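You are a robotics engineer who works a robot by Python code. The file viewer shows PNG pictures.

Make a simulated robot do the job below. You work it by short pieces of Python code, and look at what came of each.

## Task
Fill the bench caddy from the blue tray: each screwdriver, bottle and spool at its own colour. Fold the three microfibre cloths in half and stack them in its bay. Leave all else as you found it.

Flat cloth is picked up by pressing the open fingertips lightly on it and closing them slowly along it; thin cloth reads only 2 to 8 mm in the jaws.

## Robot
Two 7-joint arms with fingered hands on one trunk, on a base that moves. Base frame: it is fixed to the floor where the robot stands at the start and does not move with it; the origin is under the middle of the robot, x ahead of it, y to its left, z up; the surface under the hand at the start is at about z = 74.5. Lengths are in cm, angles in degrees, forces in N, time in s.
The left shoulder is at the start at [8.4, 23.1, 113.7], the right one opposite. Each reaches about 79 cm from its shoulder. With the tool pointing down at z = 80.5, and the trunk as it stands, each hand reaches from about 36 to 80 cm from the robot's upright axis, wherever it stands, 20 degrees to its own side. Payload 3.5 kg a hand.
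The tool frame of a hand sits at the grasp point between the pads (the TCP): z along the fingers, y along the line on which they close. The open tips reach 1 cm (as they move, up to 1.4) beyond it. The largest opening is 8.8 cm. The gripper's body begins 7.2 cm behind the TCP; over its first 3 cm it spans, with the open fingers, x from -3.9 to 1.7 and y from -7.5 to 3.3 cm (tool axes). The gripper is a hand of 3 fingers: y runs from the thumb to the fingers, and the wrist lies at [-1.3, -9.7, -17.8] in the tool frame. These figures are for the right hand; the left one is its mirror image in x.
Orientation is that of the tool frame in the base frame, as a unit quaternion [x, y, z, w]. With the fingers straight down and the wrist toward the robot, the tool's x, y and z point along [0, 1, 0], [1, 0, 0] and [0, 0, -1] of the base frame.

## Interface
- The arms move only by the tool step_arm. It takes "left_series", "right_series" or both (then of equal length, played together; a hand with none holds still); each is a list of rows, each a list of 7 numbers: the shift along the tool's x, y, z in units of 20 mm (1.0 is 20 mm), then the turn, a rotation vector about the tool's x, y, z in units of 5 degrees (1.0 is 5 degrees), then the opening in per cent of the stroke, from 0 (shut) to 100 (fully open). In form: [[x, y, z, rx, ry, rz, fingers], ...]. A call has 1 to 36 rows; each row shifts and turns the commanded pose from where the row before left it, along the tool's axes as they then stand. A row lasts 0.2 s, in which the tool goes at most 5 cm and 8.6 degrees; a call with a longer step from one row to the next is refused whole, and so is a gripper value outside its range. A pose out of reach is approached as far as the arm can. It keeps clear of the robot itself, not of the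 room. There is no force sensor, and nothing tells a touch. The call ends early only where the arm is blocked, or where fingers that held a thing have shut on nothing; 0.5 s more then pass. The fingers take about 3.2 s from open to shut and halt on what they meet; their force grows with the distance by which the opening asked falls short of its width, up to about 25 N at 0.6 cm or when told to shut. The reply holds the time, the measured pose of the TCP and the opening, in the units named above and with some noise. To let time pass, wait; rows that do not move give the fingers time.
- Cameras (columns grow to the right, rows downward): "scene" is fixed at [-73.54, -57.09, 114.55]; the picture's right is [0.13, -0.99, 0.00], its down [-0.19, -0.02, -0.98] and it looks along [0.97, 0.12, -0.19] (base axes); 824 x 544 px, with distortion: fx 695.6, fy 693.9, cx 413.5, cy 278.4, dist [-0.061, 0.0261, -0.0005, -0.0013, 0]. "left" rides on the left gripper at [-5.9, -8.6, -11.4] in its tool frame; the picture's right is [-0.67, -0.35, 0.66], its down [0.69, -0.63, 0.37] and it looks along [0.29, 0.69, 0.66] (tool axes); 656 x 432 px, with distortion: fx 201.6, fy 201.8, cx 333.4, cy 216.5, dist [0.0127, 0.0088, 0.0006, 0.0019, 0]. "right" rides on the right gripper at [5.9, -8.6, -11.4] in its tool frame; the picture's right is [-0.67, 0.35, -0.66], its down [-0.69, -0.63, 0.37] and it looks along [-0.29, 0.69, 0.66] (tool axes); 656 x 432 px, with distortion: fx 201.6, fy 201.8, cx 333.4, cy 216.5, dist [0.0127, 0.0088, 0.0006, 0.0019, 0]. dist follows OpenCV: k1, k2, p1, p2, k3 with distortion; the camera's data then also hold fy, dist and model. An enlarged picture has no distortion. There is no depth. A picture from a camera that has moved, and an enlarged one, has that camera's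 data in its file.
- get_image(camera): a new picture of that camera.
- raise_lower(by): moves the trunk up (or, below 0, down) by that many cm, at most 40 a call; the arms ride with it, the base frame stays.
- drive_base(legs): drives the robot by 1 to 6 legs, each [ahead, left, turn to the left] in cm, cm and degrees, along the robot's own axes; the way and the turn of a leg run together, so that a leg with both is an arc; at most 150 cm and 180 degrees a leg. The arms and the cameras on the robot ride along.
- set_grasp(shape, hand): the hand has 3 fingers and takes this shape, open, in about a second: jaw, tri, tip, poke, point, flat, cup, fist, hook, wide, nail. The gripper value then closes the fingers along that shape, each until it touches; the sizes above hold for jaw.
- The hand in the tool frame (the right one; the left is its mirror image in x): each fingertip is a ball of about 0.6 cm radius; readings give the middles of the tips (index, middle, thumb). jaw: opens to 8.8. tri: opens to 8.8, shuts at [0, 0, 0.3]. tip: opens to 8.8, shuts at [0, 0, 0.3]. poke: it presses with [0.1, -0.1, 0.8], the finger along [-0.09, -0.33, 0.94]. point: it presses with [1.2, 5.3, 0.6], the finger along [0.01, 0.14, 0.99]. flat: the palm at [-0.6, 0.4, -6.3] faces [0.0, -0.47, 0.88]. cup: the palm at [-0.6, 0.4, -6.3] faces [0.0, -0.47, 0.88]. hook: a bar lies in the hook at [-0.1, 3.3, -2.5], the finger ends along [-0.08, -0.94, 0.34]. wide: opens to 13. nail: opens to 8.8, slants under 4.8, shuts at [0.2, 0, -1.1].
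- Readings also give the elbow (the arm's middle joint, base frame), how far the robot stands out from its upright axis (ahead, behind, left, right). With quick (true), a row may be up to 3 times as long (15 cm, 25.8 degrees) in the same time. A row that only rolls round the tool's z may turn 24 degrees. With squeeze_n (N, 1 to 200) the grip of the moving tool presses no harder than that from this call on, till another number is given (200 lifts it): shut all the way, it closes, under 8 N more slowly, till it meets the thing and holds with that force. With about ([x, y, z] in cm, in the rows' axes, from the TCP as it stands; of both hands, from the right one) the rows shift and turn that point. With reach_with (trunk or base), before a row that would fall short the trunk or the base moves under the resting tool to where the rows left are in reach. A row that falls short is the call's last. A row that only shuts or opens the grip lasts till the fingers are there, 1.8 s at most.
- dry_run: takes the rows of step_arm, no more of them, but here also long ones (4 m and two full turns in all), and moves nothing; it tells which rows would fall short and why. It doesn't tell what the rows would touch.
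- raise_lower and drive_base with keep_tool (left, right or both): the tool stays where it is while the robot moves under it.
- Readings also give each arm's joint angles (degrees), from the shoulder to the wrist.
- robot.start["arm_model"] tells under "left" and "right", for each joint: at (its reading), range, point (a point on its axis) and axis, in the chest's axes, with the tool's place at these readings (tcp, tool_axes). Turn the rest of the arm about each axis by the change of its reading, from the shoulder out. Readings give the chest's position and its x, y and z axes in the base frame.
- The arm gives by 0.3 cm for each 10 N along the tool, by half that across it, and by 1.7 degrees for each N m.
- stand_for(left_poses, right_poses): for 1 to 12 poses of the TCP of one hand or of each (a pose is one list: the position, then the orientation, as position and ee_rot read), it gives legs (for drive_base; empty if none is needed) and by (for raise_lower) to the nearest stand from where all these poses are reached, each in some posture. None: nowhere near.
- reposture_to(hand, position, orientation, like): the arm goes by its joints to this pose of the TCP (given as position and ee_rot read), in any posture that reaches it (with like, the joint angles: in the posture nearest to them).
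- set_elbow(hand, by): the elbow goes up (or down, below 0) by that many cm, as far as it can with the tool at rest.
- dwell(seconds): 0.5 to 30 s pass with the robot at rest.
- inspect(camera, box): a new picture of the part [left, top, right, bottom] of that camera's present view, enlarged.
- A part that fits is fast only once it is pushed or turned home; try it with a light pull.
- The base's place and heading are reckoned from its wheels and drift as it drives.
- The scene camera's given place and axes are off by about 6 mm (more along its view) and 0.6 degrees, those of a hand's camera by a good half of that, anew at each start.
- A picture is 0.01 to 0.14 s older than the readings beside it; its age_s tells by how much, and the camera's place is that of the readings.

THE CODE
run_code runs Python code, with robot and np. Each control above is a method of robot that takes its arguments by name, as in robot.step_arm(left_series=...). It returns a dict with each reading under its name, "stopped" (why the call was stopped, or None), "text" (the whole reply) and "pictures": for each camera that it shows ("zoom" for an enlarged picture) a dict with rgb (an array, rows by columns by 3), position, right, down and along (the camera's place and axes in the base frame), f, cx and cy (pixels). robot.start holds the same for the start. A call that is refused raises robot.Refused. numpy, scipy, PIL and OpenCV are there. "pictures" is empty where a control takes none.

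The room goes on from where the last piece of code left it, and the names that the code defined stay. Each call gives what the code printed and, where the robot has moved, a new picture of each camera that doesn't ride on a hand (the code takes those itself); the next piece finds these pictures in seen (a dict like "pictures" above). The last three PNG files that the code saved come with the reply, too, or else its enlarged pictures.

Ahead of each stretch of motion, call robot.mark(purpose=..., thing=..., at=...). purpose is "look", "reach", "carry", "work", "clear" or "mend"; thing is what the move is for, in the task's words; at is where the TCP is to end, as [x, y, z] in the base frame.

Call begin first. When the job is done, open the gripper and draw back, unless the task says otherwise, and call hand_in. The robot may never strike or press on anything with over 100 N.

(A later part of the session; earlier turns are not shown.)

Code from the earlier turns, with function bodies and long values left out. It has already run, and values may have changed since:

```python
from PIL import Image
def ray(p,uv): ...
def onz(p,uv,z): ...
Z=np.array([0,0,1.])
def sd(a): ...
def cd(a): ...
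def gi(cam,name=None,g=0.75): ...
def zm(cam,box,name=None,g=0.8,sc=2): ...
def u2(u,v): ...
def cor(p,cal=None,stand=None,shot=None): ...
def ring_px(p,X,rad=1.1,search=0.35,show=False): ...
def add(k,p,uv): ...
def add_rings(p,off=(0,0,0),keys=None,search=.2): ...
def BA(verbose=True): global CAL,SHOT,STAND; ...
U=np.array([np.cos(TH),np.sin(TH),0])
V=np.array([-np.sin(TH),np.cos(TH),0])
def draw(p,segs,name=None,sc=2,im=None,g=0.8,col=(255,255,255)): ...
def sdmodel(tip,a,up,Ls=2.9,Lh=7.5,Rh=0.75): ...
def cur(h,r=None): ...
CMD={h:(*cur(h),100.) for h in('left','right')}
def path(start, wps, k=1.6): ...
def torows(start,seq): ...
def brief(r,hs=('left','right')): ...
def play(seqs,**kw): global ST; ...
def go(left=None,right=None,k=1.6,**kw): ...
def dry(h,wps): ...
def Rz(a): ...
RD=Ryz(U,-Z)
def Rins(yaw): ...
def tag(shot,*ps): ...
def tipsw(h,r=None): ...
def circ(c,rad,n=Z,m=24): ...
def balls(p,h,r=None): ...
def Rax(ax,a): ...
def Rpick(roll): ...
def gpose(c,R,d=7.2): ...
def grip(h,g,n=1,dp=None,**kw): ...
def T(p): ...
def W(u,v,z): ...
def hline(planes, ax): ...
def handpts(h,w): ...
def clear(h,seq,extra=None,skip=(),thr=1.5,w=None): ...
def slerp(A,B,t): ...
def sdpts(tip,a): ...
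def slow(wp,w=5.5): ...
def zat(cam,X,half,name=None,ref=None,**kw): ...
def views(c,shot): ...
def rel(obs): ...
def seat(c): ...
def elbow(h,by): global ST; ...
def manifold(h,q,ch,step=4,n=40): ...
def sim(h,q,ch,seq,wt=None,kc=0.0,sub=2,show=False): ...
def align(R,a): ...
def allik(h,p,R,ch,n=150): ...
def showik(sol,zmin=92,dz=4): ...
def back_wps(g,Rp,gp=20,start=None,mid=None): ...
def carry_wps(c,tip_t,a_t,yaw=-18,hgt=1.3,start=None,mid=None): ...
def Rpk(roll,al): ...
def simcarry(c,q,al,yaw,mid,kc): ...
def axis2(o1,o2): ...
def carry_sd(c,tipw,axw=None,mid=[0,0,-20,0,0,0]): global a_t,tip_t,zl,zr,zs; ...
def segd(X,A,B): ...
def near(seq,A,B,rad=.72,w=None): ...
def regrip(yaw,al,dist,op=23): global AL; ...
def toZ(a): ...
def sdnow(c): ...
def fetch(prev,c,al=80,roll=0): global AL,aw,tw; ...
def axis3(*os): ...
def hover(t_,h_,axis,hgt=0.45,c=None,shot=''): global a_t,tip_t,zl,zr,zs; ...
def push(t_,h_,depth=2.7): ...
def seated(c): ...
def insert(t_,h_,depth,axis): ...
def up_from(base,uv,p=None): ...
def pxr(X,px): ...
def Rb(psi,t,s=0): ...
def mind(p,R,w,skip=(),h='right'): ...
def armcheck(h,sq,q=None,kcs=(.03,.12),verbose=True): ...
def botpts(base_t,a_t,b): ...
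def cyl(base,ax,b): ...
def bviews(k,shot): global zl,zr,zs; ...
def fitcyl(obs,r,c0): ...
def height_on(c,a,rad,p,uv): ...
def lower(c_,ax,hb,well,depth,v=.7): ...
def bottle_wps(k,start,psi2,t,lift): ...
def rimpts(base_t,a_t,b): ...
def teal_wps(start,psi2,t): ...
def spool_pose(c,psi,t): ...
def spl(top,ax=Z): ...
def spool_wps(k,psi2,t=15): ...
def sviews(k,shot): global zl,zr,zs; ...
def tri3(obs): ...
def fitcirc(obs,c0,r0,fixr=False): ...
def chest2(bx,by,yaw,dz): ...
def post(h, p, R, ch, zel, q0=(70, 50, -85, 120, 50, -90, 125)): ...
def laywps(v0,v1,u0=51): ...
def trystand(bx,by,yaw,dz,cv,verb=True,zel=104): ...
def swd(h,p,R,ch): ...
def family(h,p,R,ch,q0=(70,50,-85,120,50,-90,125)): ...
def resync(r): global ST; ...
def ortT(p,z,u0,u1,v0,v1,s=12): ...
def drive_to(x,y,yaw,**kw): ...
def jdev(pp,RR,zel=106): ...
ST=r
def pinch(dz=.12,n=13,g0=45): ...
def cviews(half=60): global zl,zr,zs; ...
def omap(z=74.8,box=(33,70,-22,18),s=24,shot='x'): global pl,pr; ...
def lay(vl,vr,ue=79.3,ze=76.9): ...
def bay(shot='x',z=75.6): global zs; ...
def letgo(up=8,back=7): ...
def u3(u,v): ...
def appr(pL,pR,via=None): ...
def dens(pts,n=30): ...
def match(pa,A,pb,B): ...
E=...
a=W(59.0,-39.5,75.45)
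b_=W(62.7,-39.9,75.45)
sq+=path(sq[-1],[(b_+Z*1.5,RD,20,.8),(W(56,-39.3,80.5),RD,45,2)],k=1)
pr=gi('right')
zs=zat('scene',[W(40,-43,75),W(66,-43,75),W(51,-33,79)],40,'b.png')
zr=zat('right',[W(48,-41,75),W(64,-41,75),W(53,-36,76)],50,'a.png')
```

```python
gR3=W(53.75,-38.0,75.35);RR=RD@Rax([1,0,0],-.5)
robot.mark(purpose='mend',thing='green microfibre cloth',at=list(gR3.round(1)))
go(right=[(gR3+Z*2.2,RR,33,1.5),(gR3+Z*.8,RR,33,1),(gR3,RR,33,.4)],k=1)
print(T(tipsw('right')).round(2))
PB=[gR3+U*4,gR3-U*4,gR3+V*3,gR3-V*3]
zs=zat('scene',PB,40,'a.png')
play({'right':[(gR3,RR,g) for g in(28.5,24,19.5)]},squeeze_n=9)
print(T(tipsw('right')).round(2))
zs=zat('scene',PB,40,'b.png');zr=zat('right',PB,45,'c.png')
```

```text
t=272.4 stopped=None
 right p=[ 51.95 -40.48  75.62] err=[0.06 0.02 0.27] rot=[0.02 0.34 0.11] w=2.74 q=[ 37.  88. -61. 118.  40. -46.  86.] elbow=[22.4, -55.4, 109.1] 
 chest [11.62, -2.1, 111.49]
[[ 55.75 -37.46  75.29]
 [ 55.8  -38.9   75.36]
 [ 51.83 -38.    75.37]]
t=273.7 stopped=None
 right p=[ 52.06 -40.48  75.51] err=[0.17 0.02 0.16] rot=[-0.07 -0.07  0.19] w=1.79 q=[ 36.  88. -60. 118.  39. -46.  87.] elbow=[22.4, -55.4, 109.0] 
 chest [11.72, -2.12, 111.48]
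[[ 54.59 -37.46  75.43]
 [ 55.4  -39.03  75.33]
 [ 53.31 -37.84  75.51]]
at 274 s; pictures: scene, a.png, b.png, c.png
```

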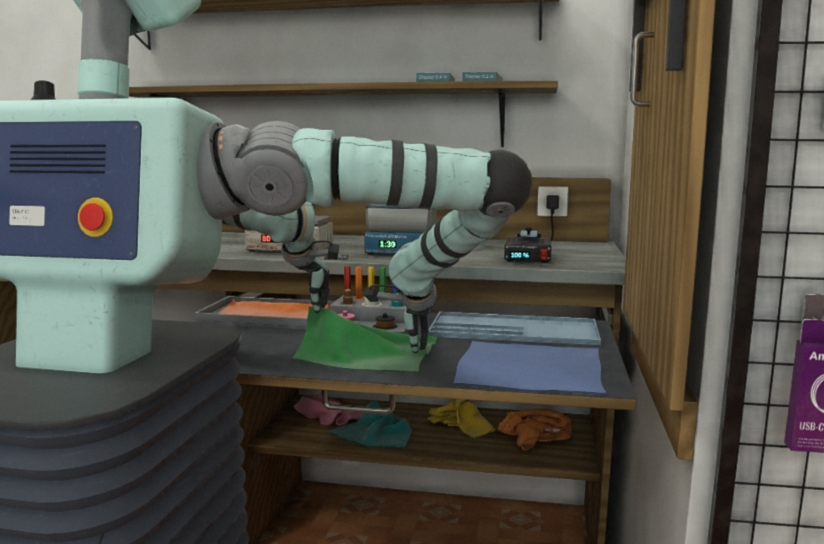

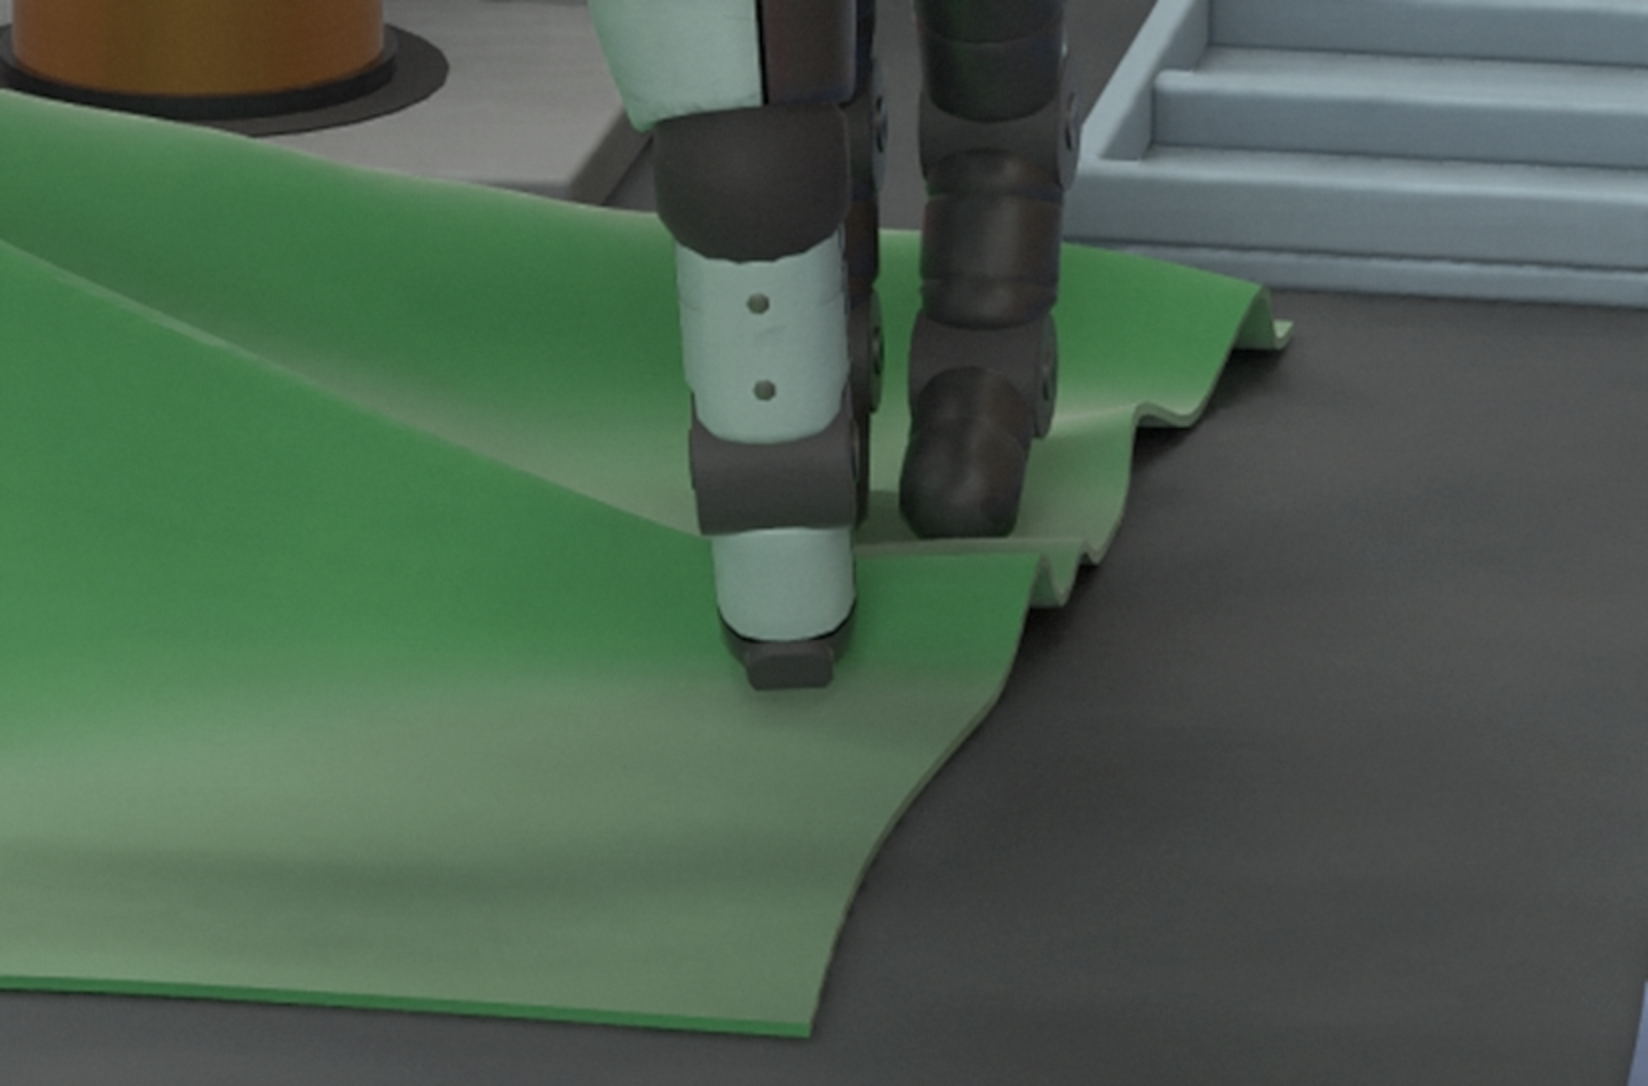

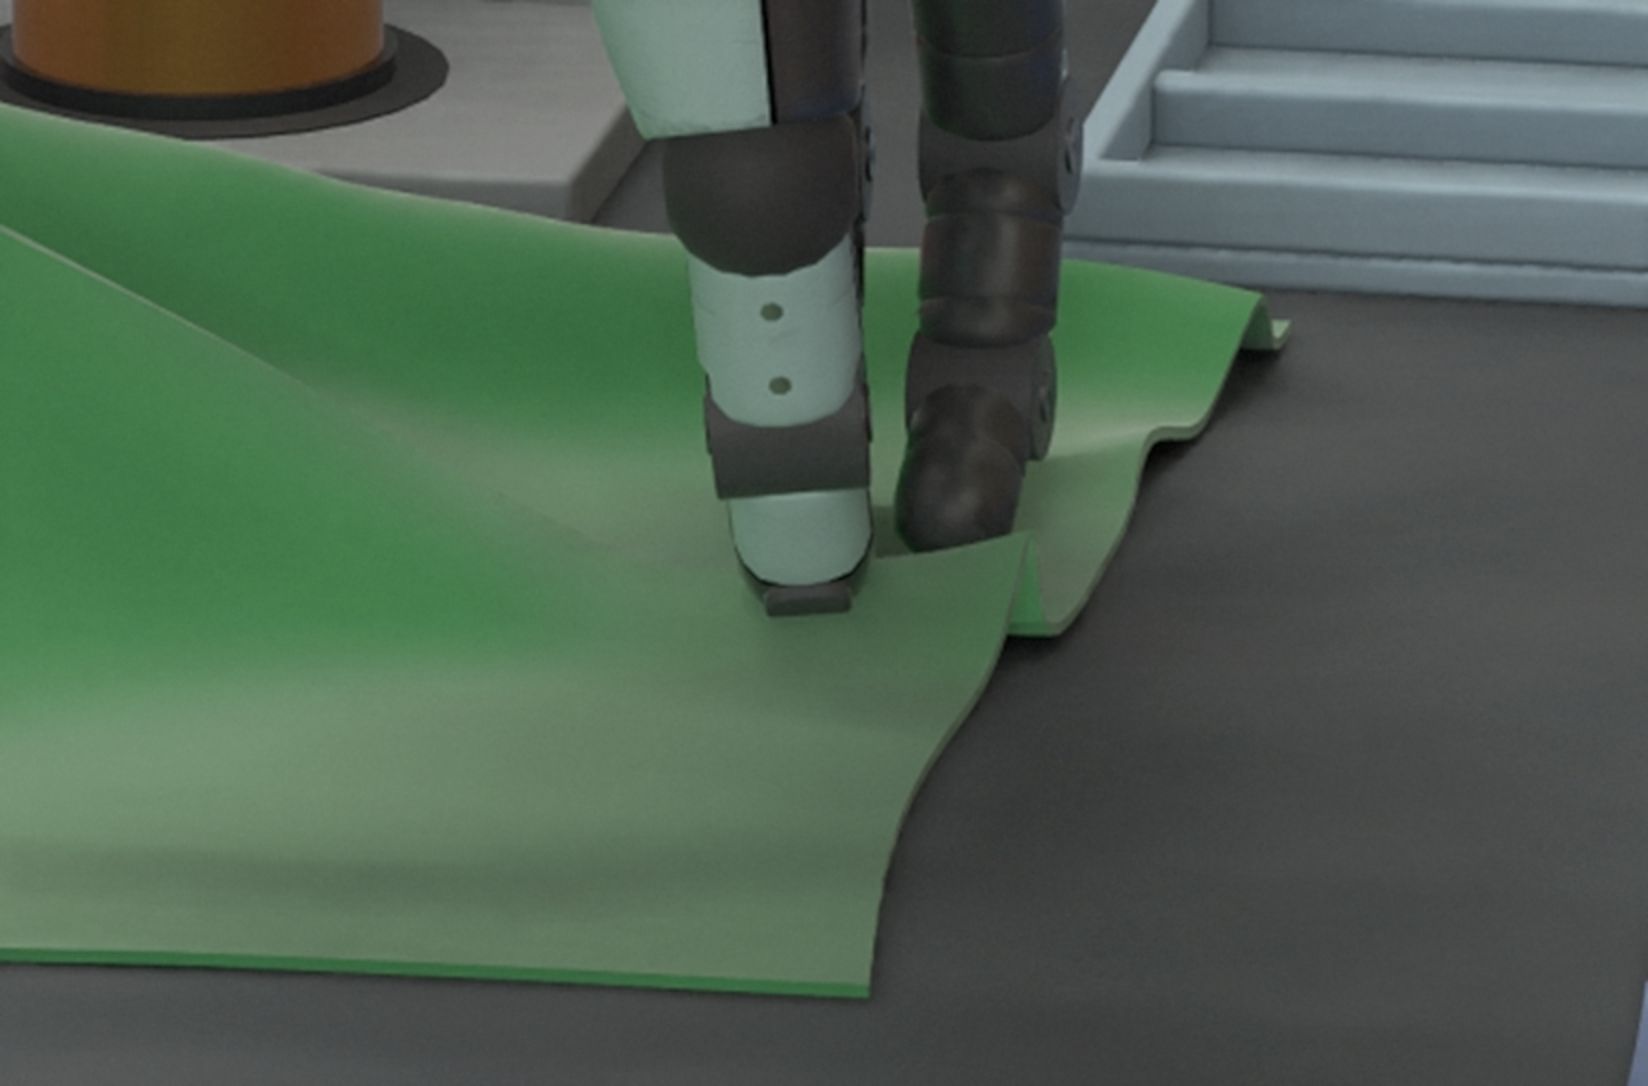

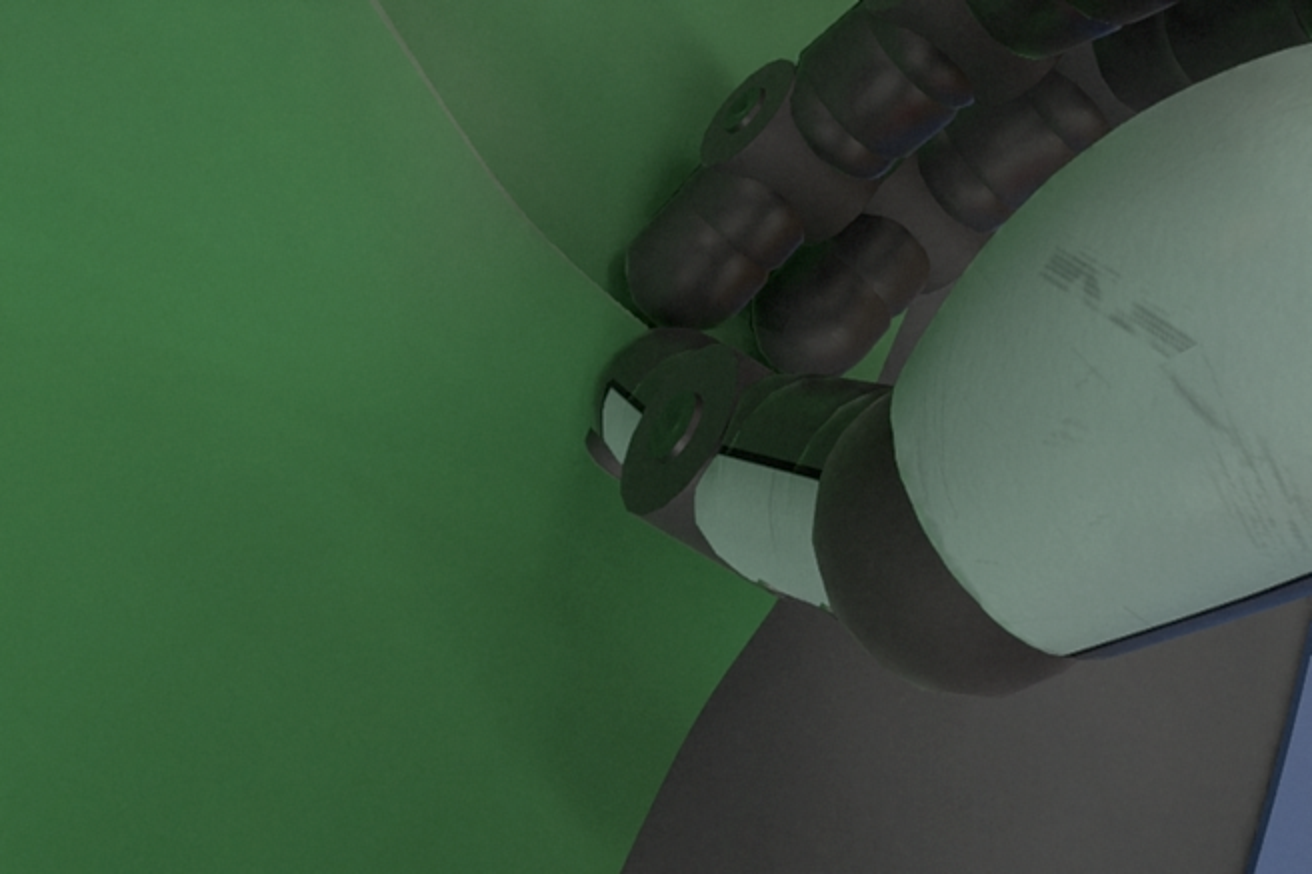

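```python
def Rx(a): return RD@Rax([1,0,0],a)
gR4=gR3+Z*.12
play({'right':[(gR4,Rx(-3),19.5),(gR4,Rx(-3),24),(gR4+Z*.03,Rx(-2.5),29),(gR4+Z*.05,Rx(-2),34)]})
print(T(tipsw('right')).round(2))
zs=zat('scene',PB,40,'b.png');zr=zat('right',PB,45,'c.png')
```

```text
t=275.7 stopped=None
 right p=[ 52.05 -40.51  75.72] err=[ 0.16 -0.01  0.2 ] rot=[ 0.21 -0.11 -0.21] w=3.20 q=[ 34.  88. -59. 119.  35. -45.  89.] elbow=[22.0, -55.5, 109.0] 
 chest [11.72, -2.11, 111.48]
[[ 55.98 -37.48  75.51]
 [ 55.98 -39.    75.54]
 [ 51.47 -37.99  75.36]]
at 276 s; pictures: scene, b.png, c.png
```

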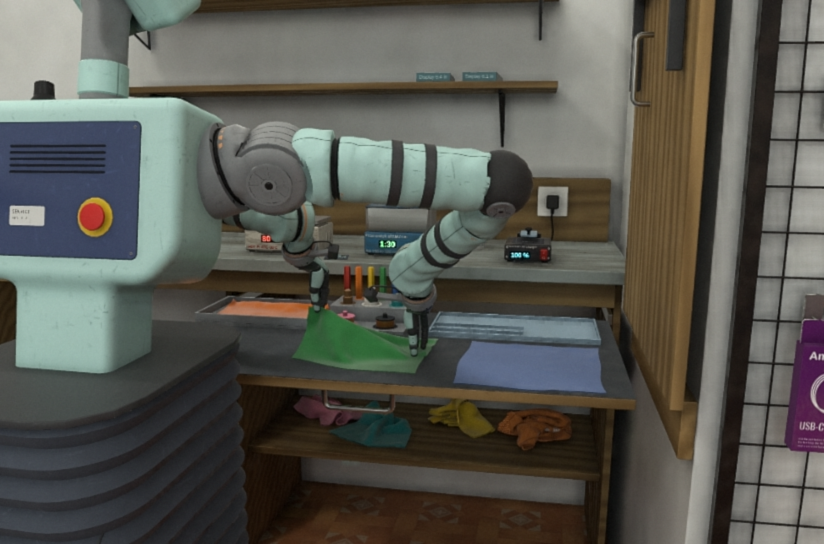

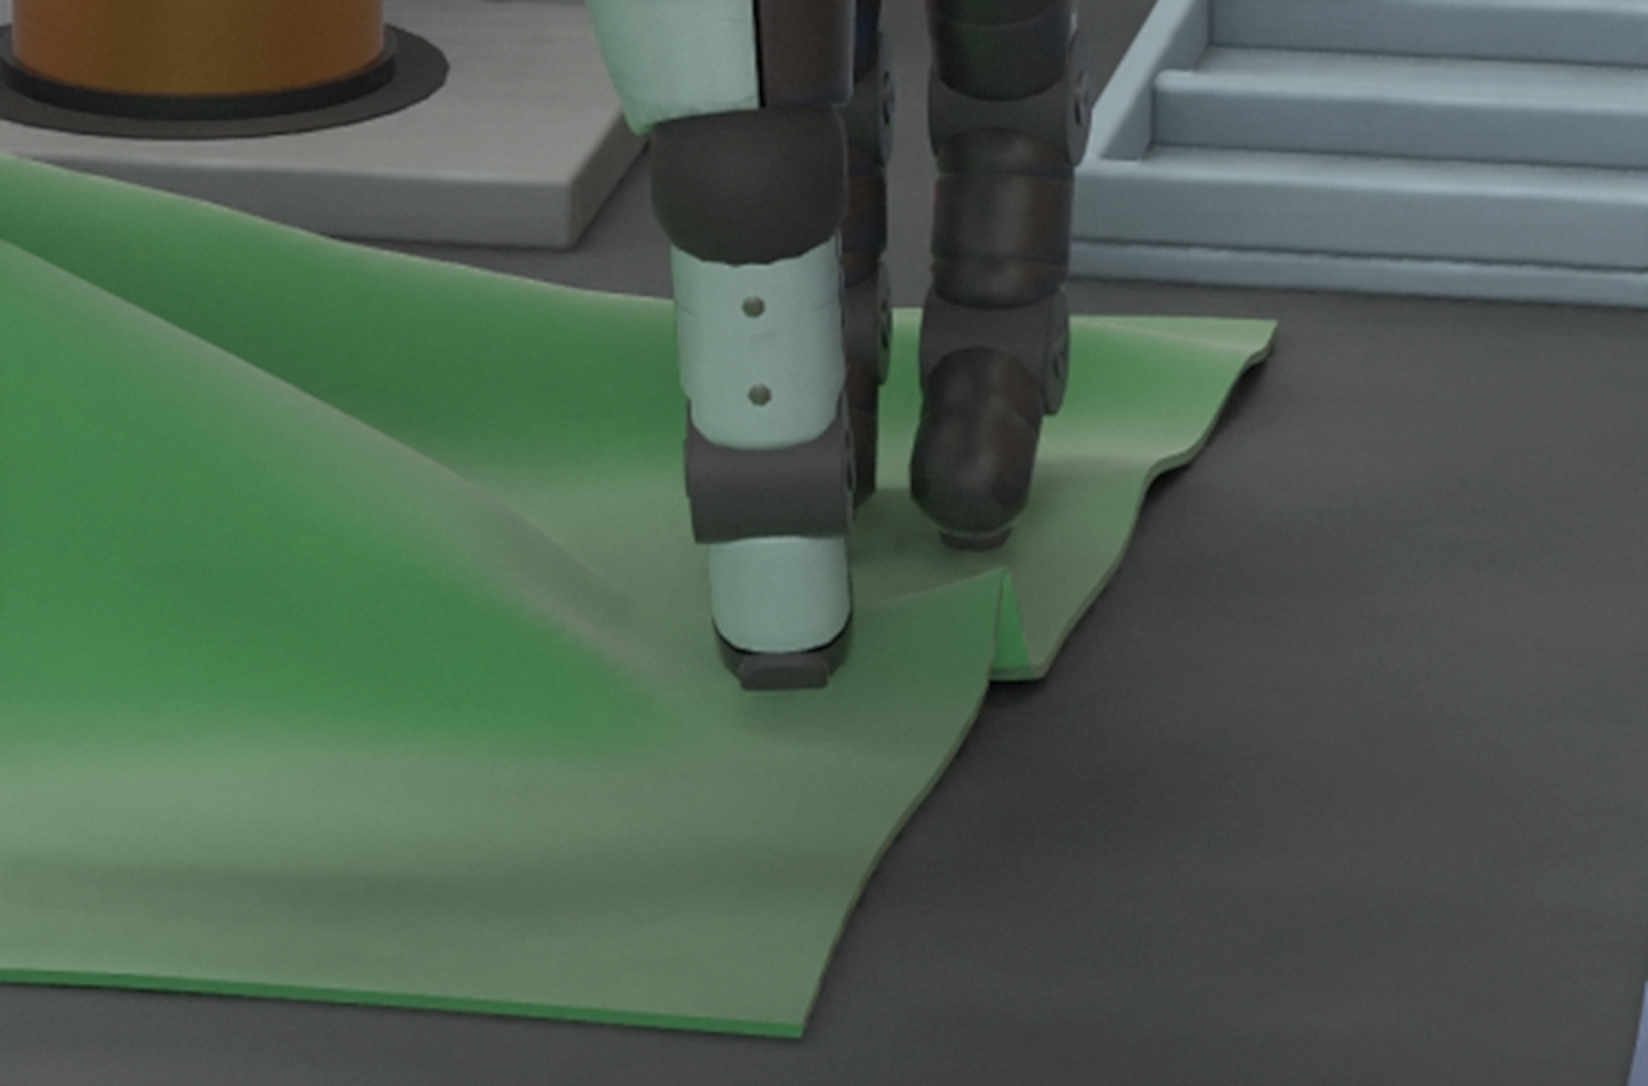

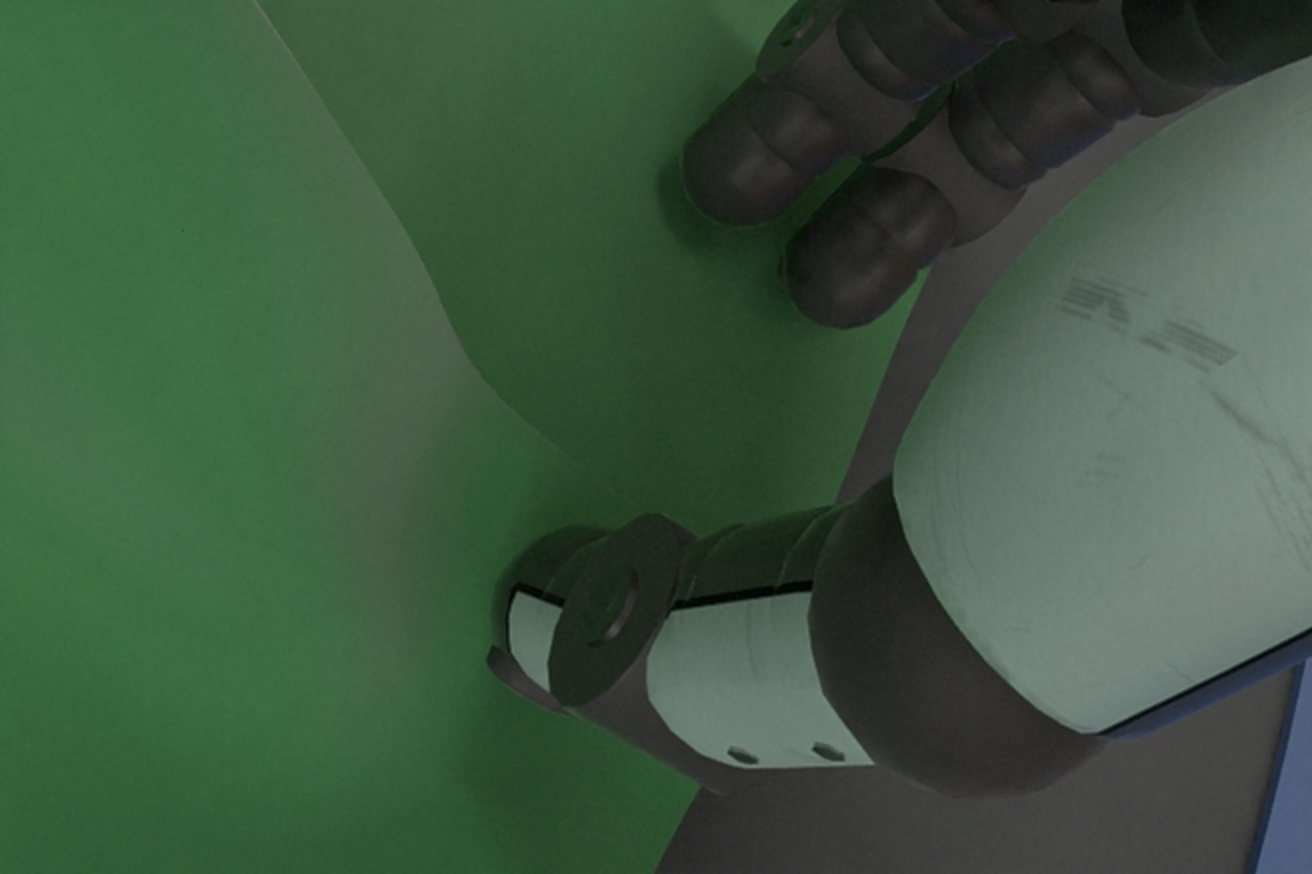

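```python
c0=W(53.75,-38.0,75.8)
sq=[(c0+Z*.1,Rx(4),34),(c0,Rx(10),34),(c0,Rx(10),34)]+[(c0+U*x-V*x*.05,Rx(10),34) for x in(.4,1.0,1.6,2.1,2.3)]
sq+=[(c0+U*2.3+Z*.5,Rx(8),34),(c0+U*1.9+Z*1.1,Rx(3),36),(c0+U*1.3+Z*1.4,Rx(-2),38)]
play({'right':sq})
print(T(tipsw('right')).round(2))
zs=zat('scene',PB+[W(40,-40,75),W(66,-41,75)],40,'b.png');tag('S',zs);zr=zat('right',PB,45,'c.png')
```

```text
t=278.4 stopped=None
 right p=[ 53.17 -40.53  77.16] err=[-0.02  0.03 -0.04] rot=[0.05 0.22 0.12] w=3.37 q=[ 38.  89. -59. 118.  41. -46.  86.] elbow=[22.5, -55.4, 109.7] 
 chest [11.7, -2.17, 111.48]
[[ 57.32 -37.49  76.97]
 [ 57.31 -38.91  76.88]
 [ 52.76 -37.98  76.83]]
at 278 s; pictures: scene, b.png, c.png
```

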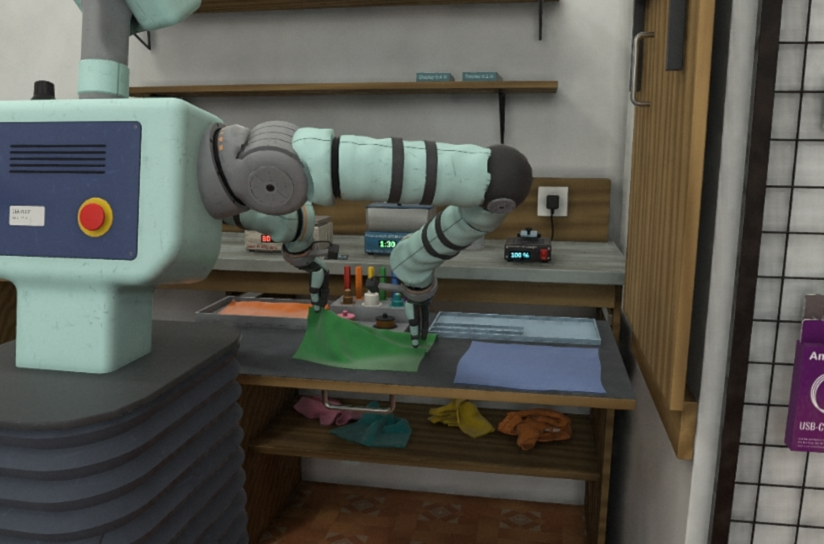

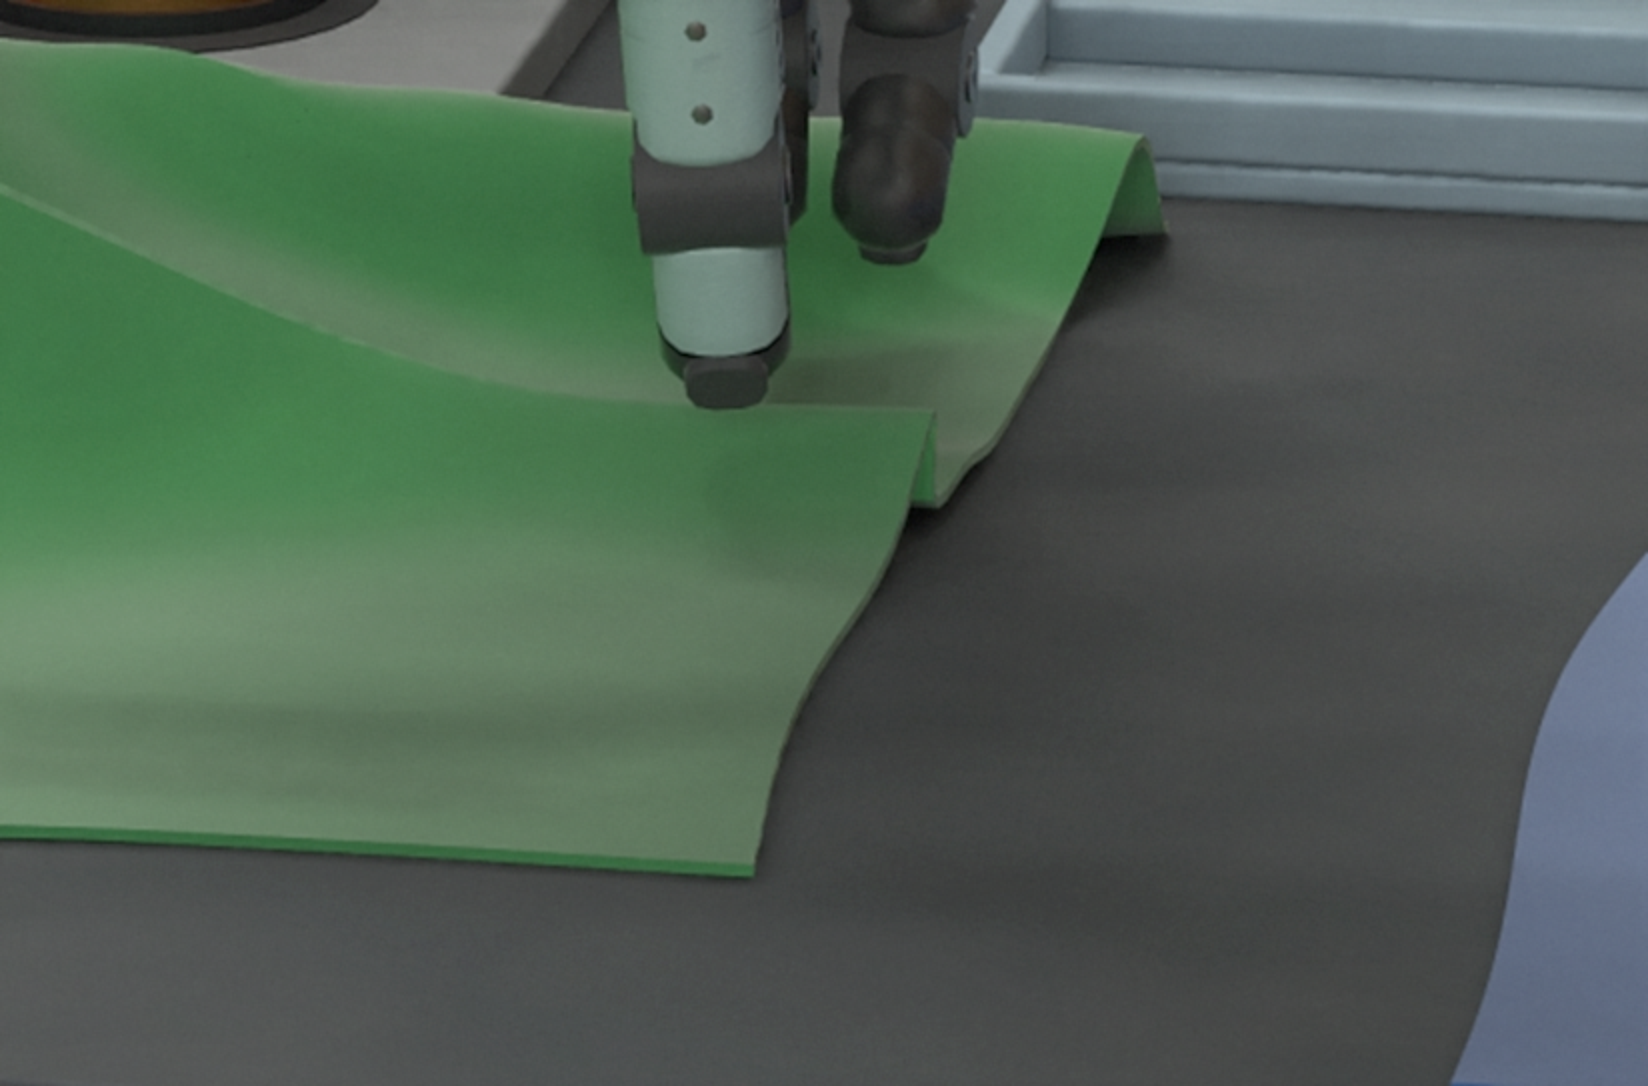

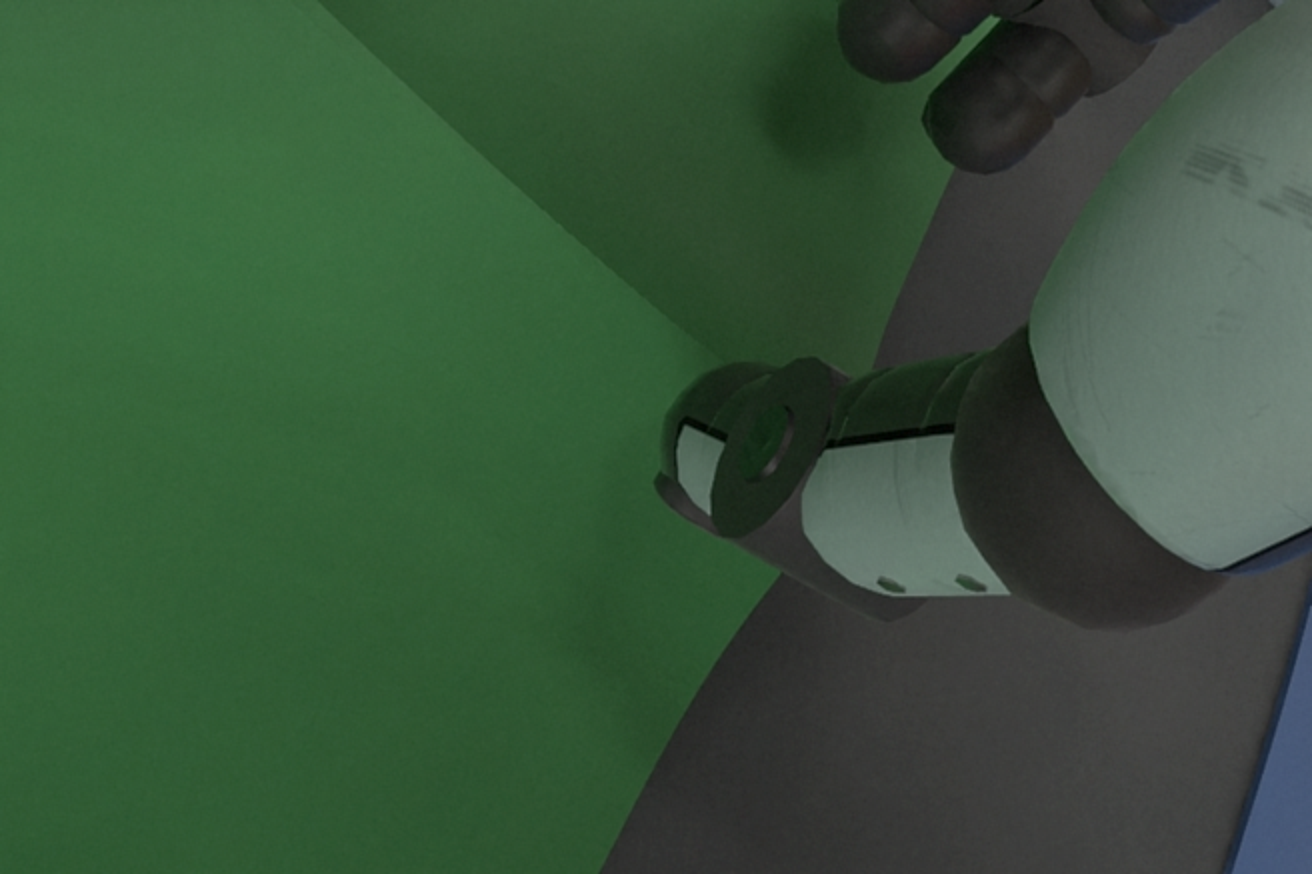

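```python
tag('Rg6',zr)
for nm,uv in dict(near=(755,866),foot=(880,580),v=(937,500),v2=(985,452),far=(1168,230)).items(): print(nm,T(onz(cor(zs),u2(*uv),74.82)).round(2))
C=match(zs,[(780,405),(690,403),(600,398),(500,384),(350,341)],zr,[(320,0),(420,100),(520,190),(620,277),(720,358)])
for uv in [(720,358),(620,277),(520,190)]:
    o,d=ray(cor(zr),u2(*uv));print('crest',[T(o+d*(z-o[2])/d[2]).round(2) for z in(75.4,75.8)])
o,d=ray(cor(zs),u2(933,410));print([T(o+d*(u-T(o)[0])/T(d)[0]).round(2) for u in(53.5,54,54.5)])
```

```text
near [ 42.74 -40.07  74.82]
foot [ 51.36 -39.75  74.82]
v [ 54.03 -39.87  74.82]
v2 [ 55.7  -40.07  74.82]
far [ 63.95 -40.69  74.82]
(780, 405) [ 54.03 -38.25  75.67] 0.1
(690, 403) [ 53.94 -37.41  75.7 ] 0.02
(600, 398) [ 53.92 -36.5   75.7 ] 0.01
(500, 384) [ 53.85 -35.5   75.8 ] 0.0
(350, 341) [ 53.61 -34.04  76.23] 0.01
crest [array([ 54.17, -38.33,  75.4 ]), array([ 53.91, -38.13,  75.8 ])]
crest [array([ 54.11, -37.04,  75.4 ]), array([ 53.86, -36.88,  75.8 ])]
crest [array([ 54.1 , -35.78,  75.4 ]), array([ 53.85, -35.66,  75.8 ])]
[array([ 53.5, -39.9,  75.9]), array([ 54.  , -39.82,  75.75]), array([ 54.5 , -39.74,  75.59])]
at 278 s; pictures: none, as the robot has not moved
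```

```python
gR5=W(54.1,-37.8,75.42)
go(right=[(gR5+Z*1.5,Rx(-3.5),17,.6),(gR5+Z*.7,Rx(-3.5),17,.5),(gR5,Rx(-3.5),17,.35)],k=.8)
print(T(tipsw('right')).round(2))
zs=zat('scene',PB,40,'a.png')
play({'right':[(gR5,Rx(-3.5),0)]*2},squeeze_n=9)
print(T(tipsw('right')).round(2))
zs=zat('scene',PB,40,'b.png');zr=zat('right',PB,45,'c.png')
```

```text
t=280.5 stopped=None
 right p=[ 52.31 -40.28  75.59] err=[0.06 0.03 0.17] rot=[0.16 0.01 0.12] w=1.62 q=[ 33.  87. -58. 119.  33. -45.  90.] elbow=[21.8, -55.5, 108.4] 
 chest [11.67, -2.11, 111.49]
[[ 55.52 -37.35  75.36]
 [ 55.46 -38.64  75.32]
 [ 53.03 -37.77  75.42]]
t=282.0 stopped=None
 right p=[ 52.23 -40.2   75.67] err=[-0.02  0.11  0.25] rot=[0.24 0.09 0.2 ] w=0.00 q=[ 33.  87. -58. 119.  33. -45.  90.] elbow=[21.8, -55.5, 108.5] 
 chest [11.61, -2.05, 111.48]
[[ 53.99 -37.35  75.5 ]
 [ 54.61 -38.62  75.28]
 [ 53.41 -37.88  75.43]]
at 282 s; pictures: scene, a.png, b.png, c.png
```

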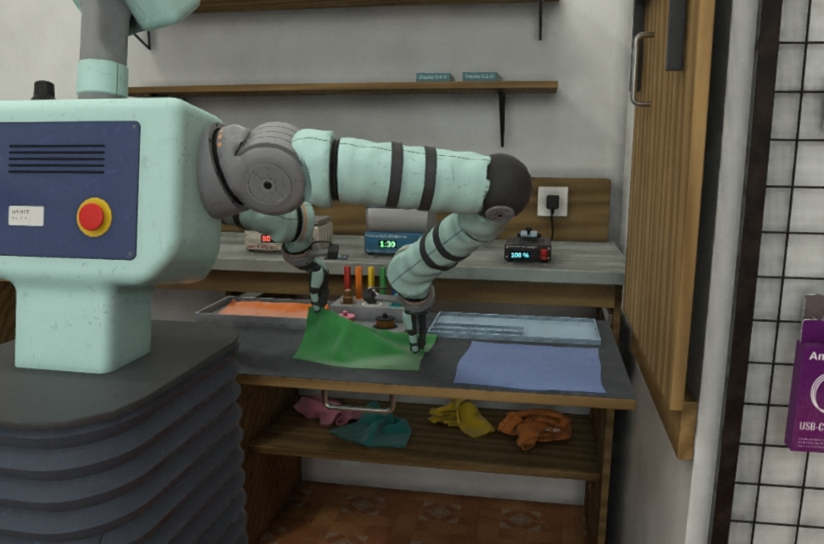

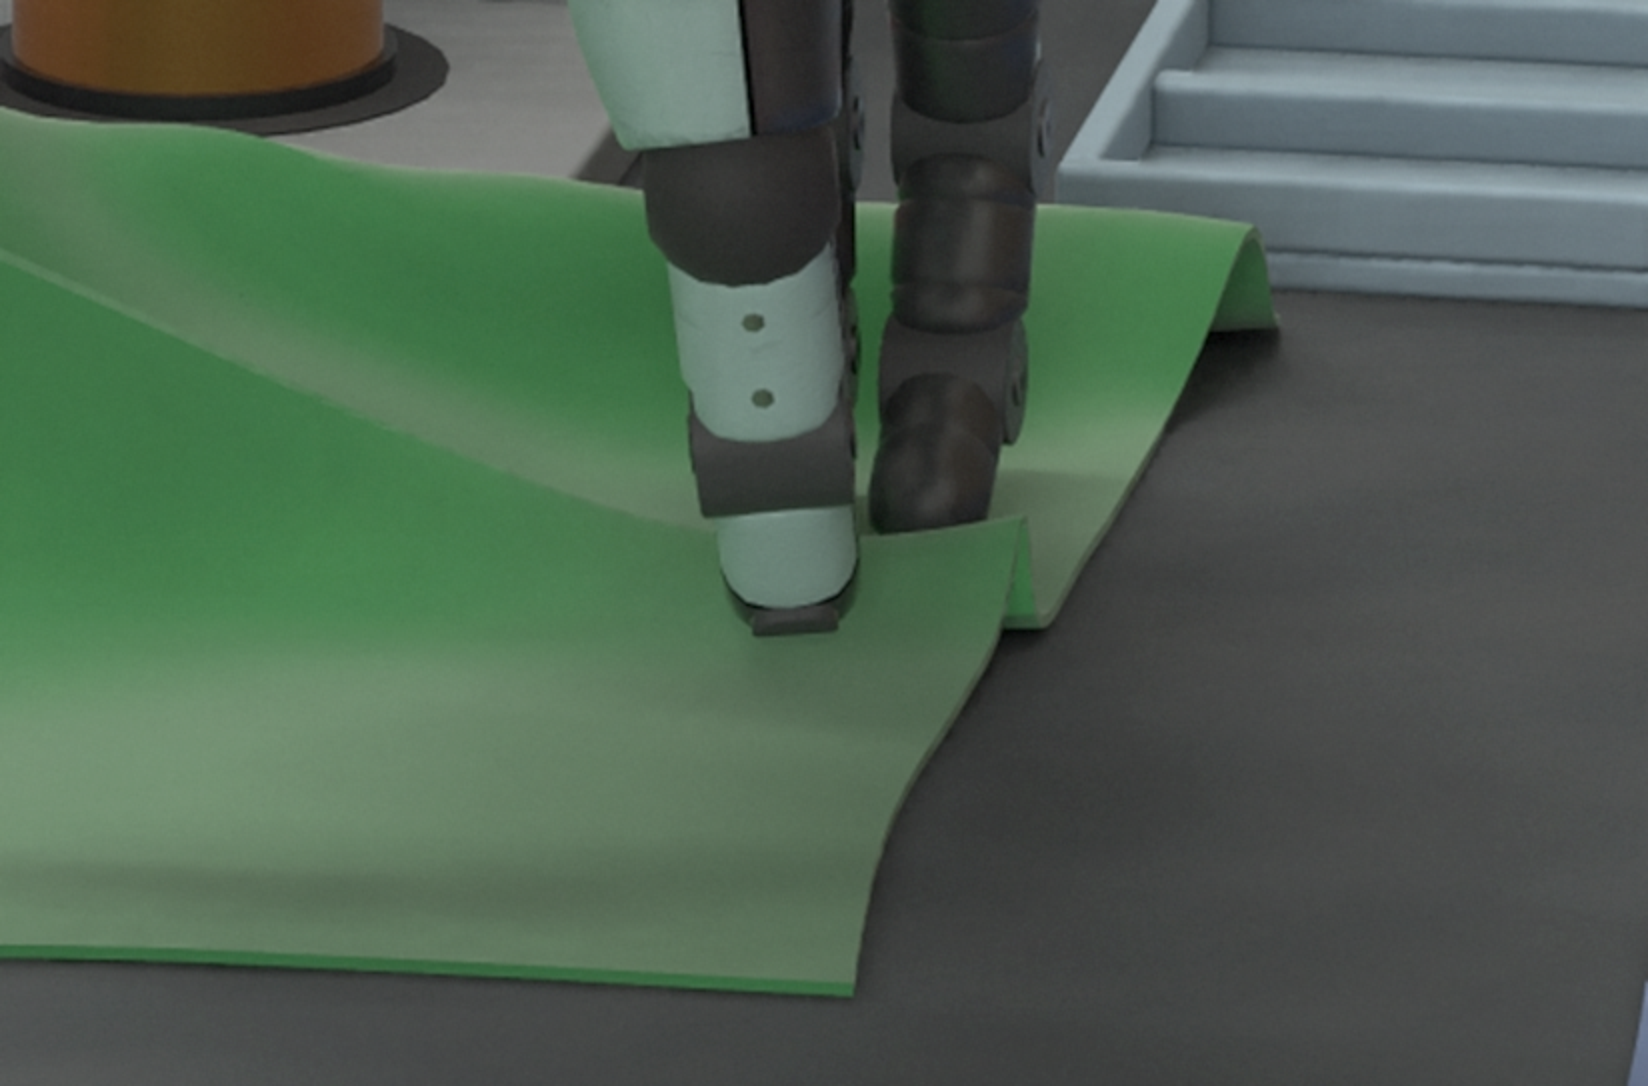

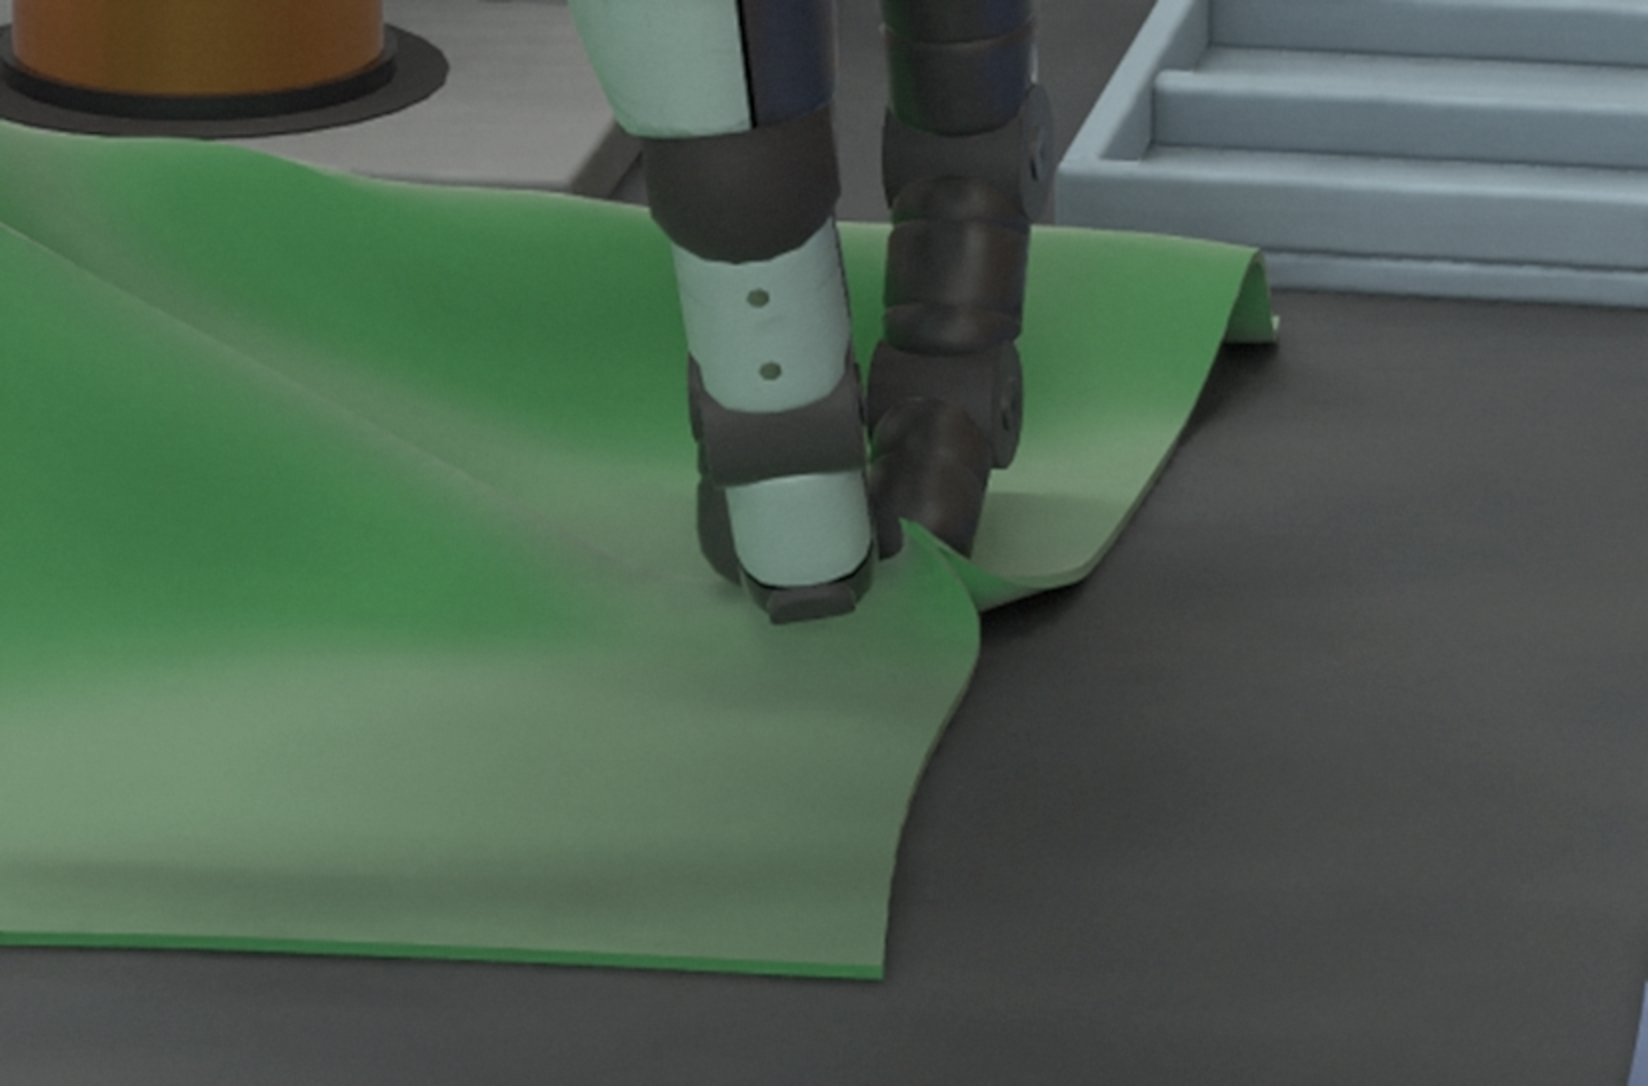

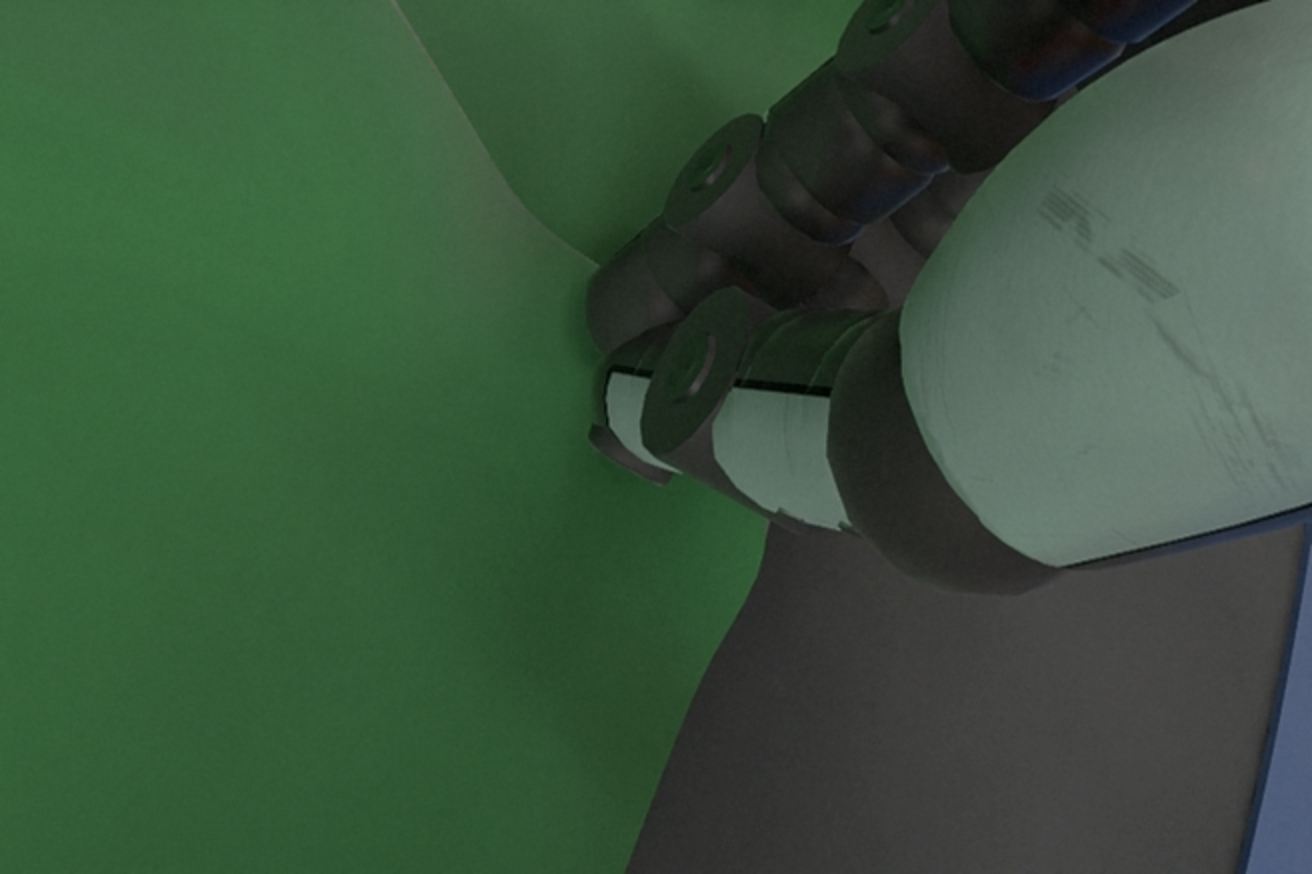

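```python
play({'right':[(gR5+Z*z+V*z*.05,Rx(-3.5+z),0) for z in(.3,.7,1.1,1.5,1.9,2.3,2.6)]})
print(T(tipsw('right')).round(2),ST['right_fingertips'])
zs=zat('scene',PB,40,'b.png');zr=zat('right',PB,45,'c.png');tag('S',zs);tag('Rg7',zr)
```

```text
t=284.1 stopped=None
 right p=[ 52.29 -40.23  77.94] err=[ 0.03 -0.05 -0.08] rot=[ 0.09 -0.32  0.28] w=0.00 q=[ 37.  91. -58. 121.  42. -47.  86.] elbow=[22.0, -55.6, 110.5] 
 chest [11.71, -2.16, 111.48]
[[ 54.19 -37.21  77.67]
 [ 54.49 -38.59  77.65]
 [ 53.62 -37.89  77.73]] [[0.5, 0.05, 0.27], [-0.88, 0.35, 0.3], [-0.17, -0.52, 0.2]]
at 284 s; pictures: scene, b.png, c.png
```

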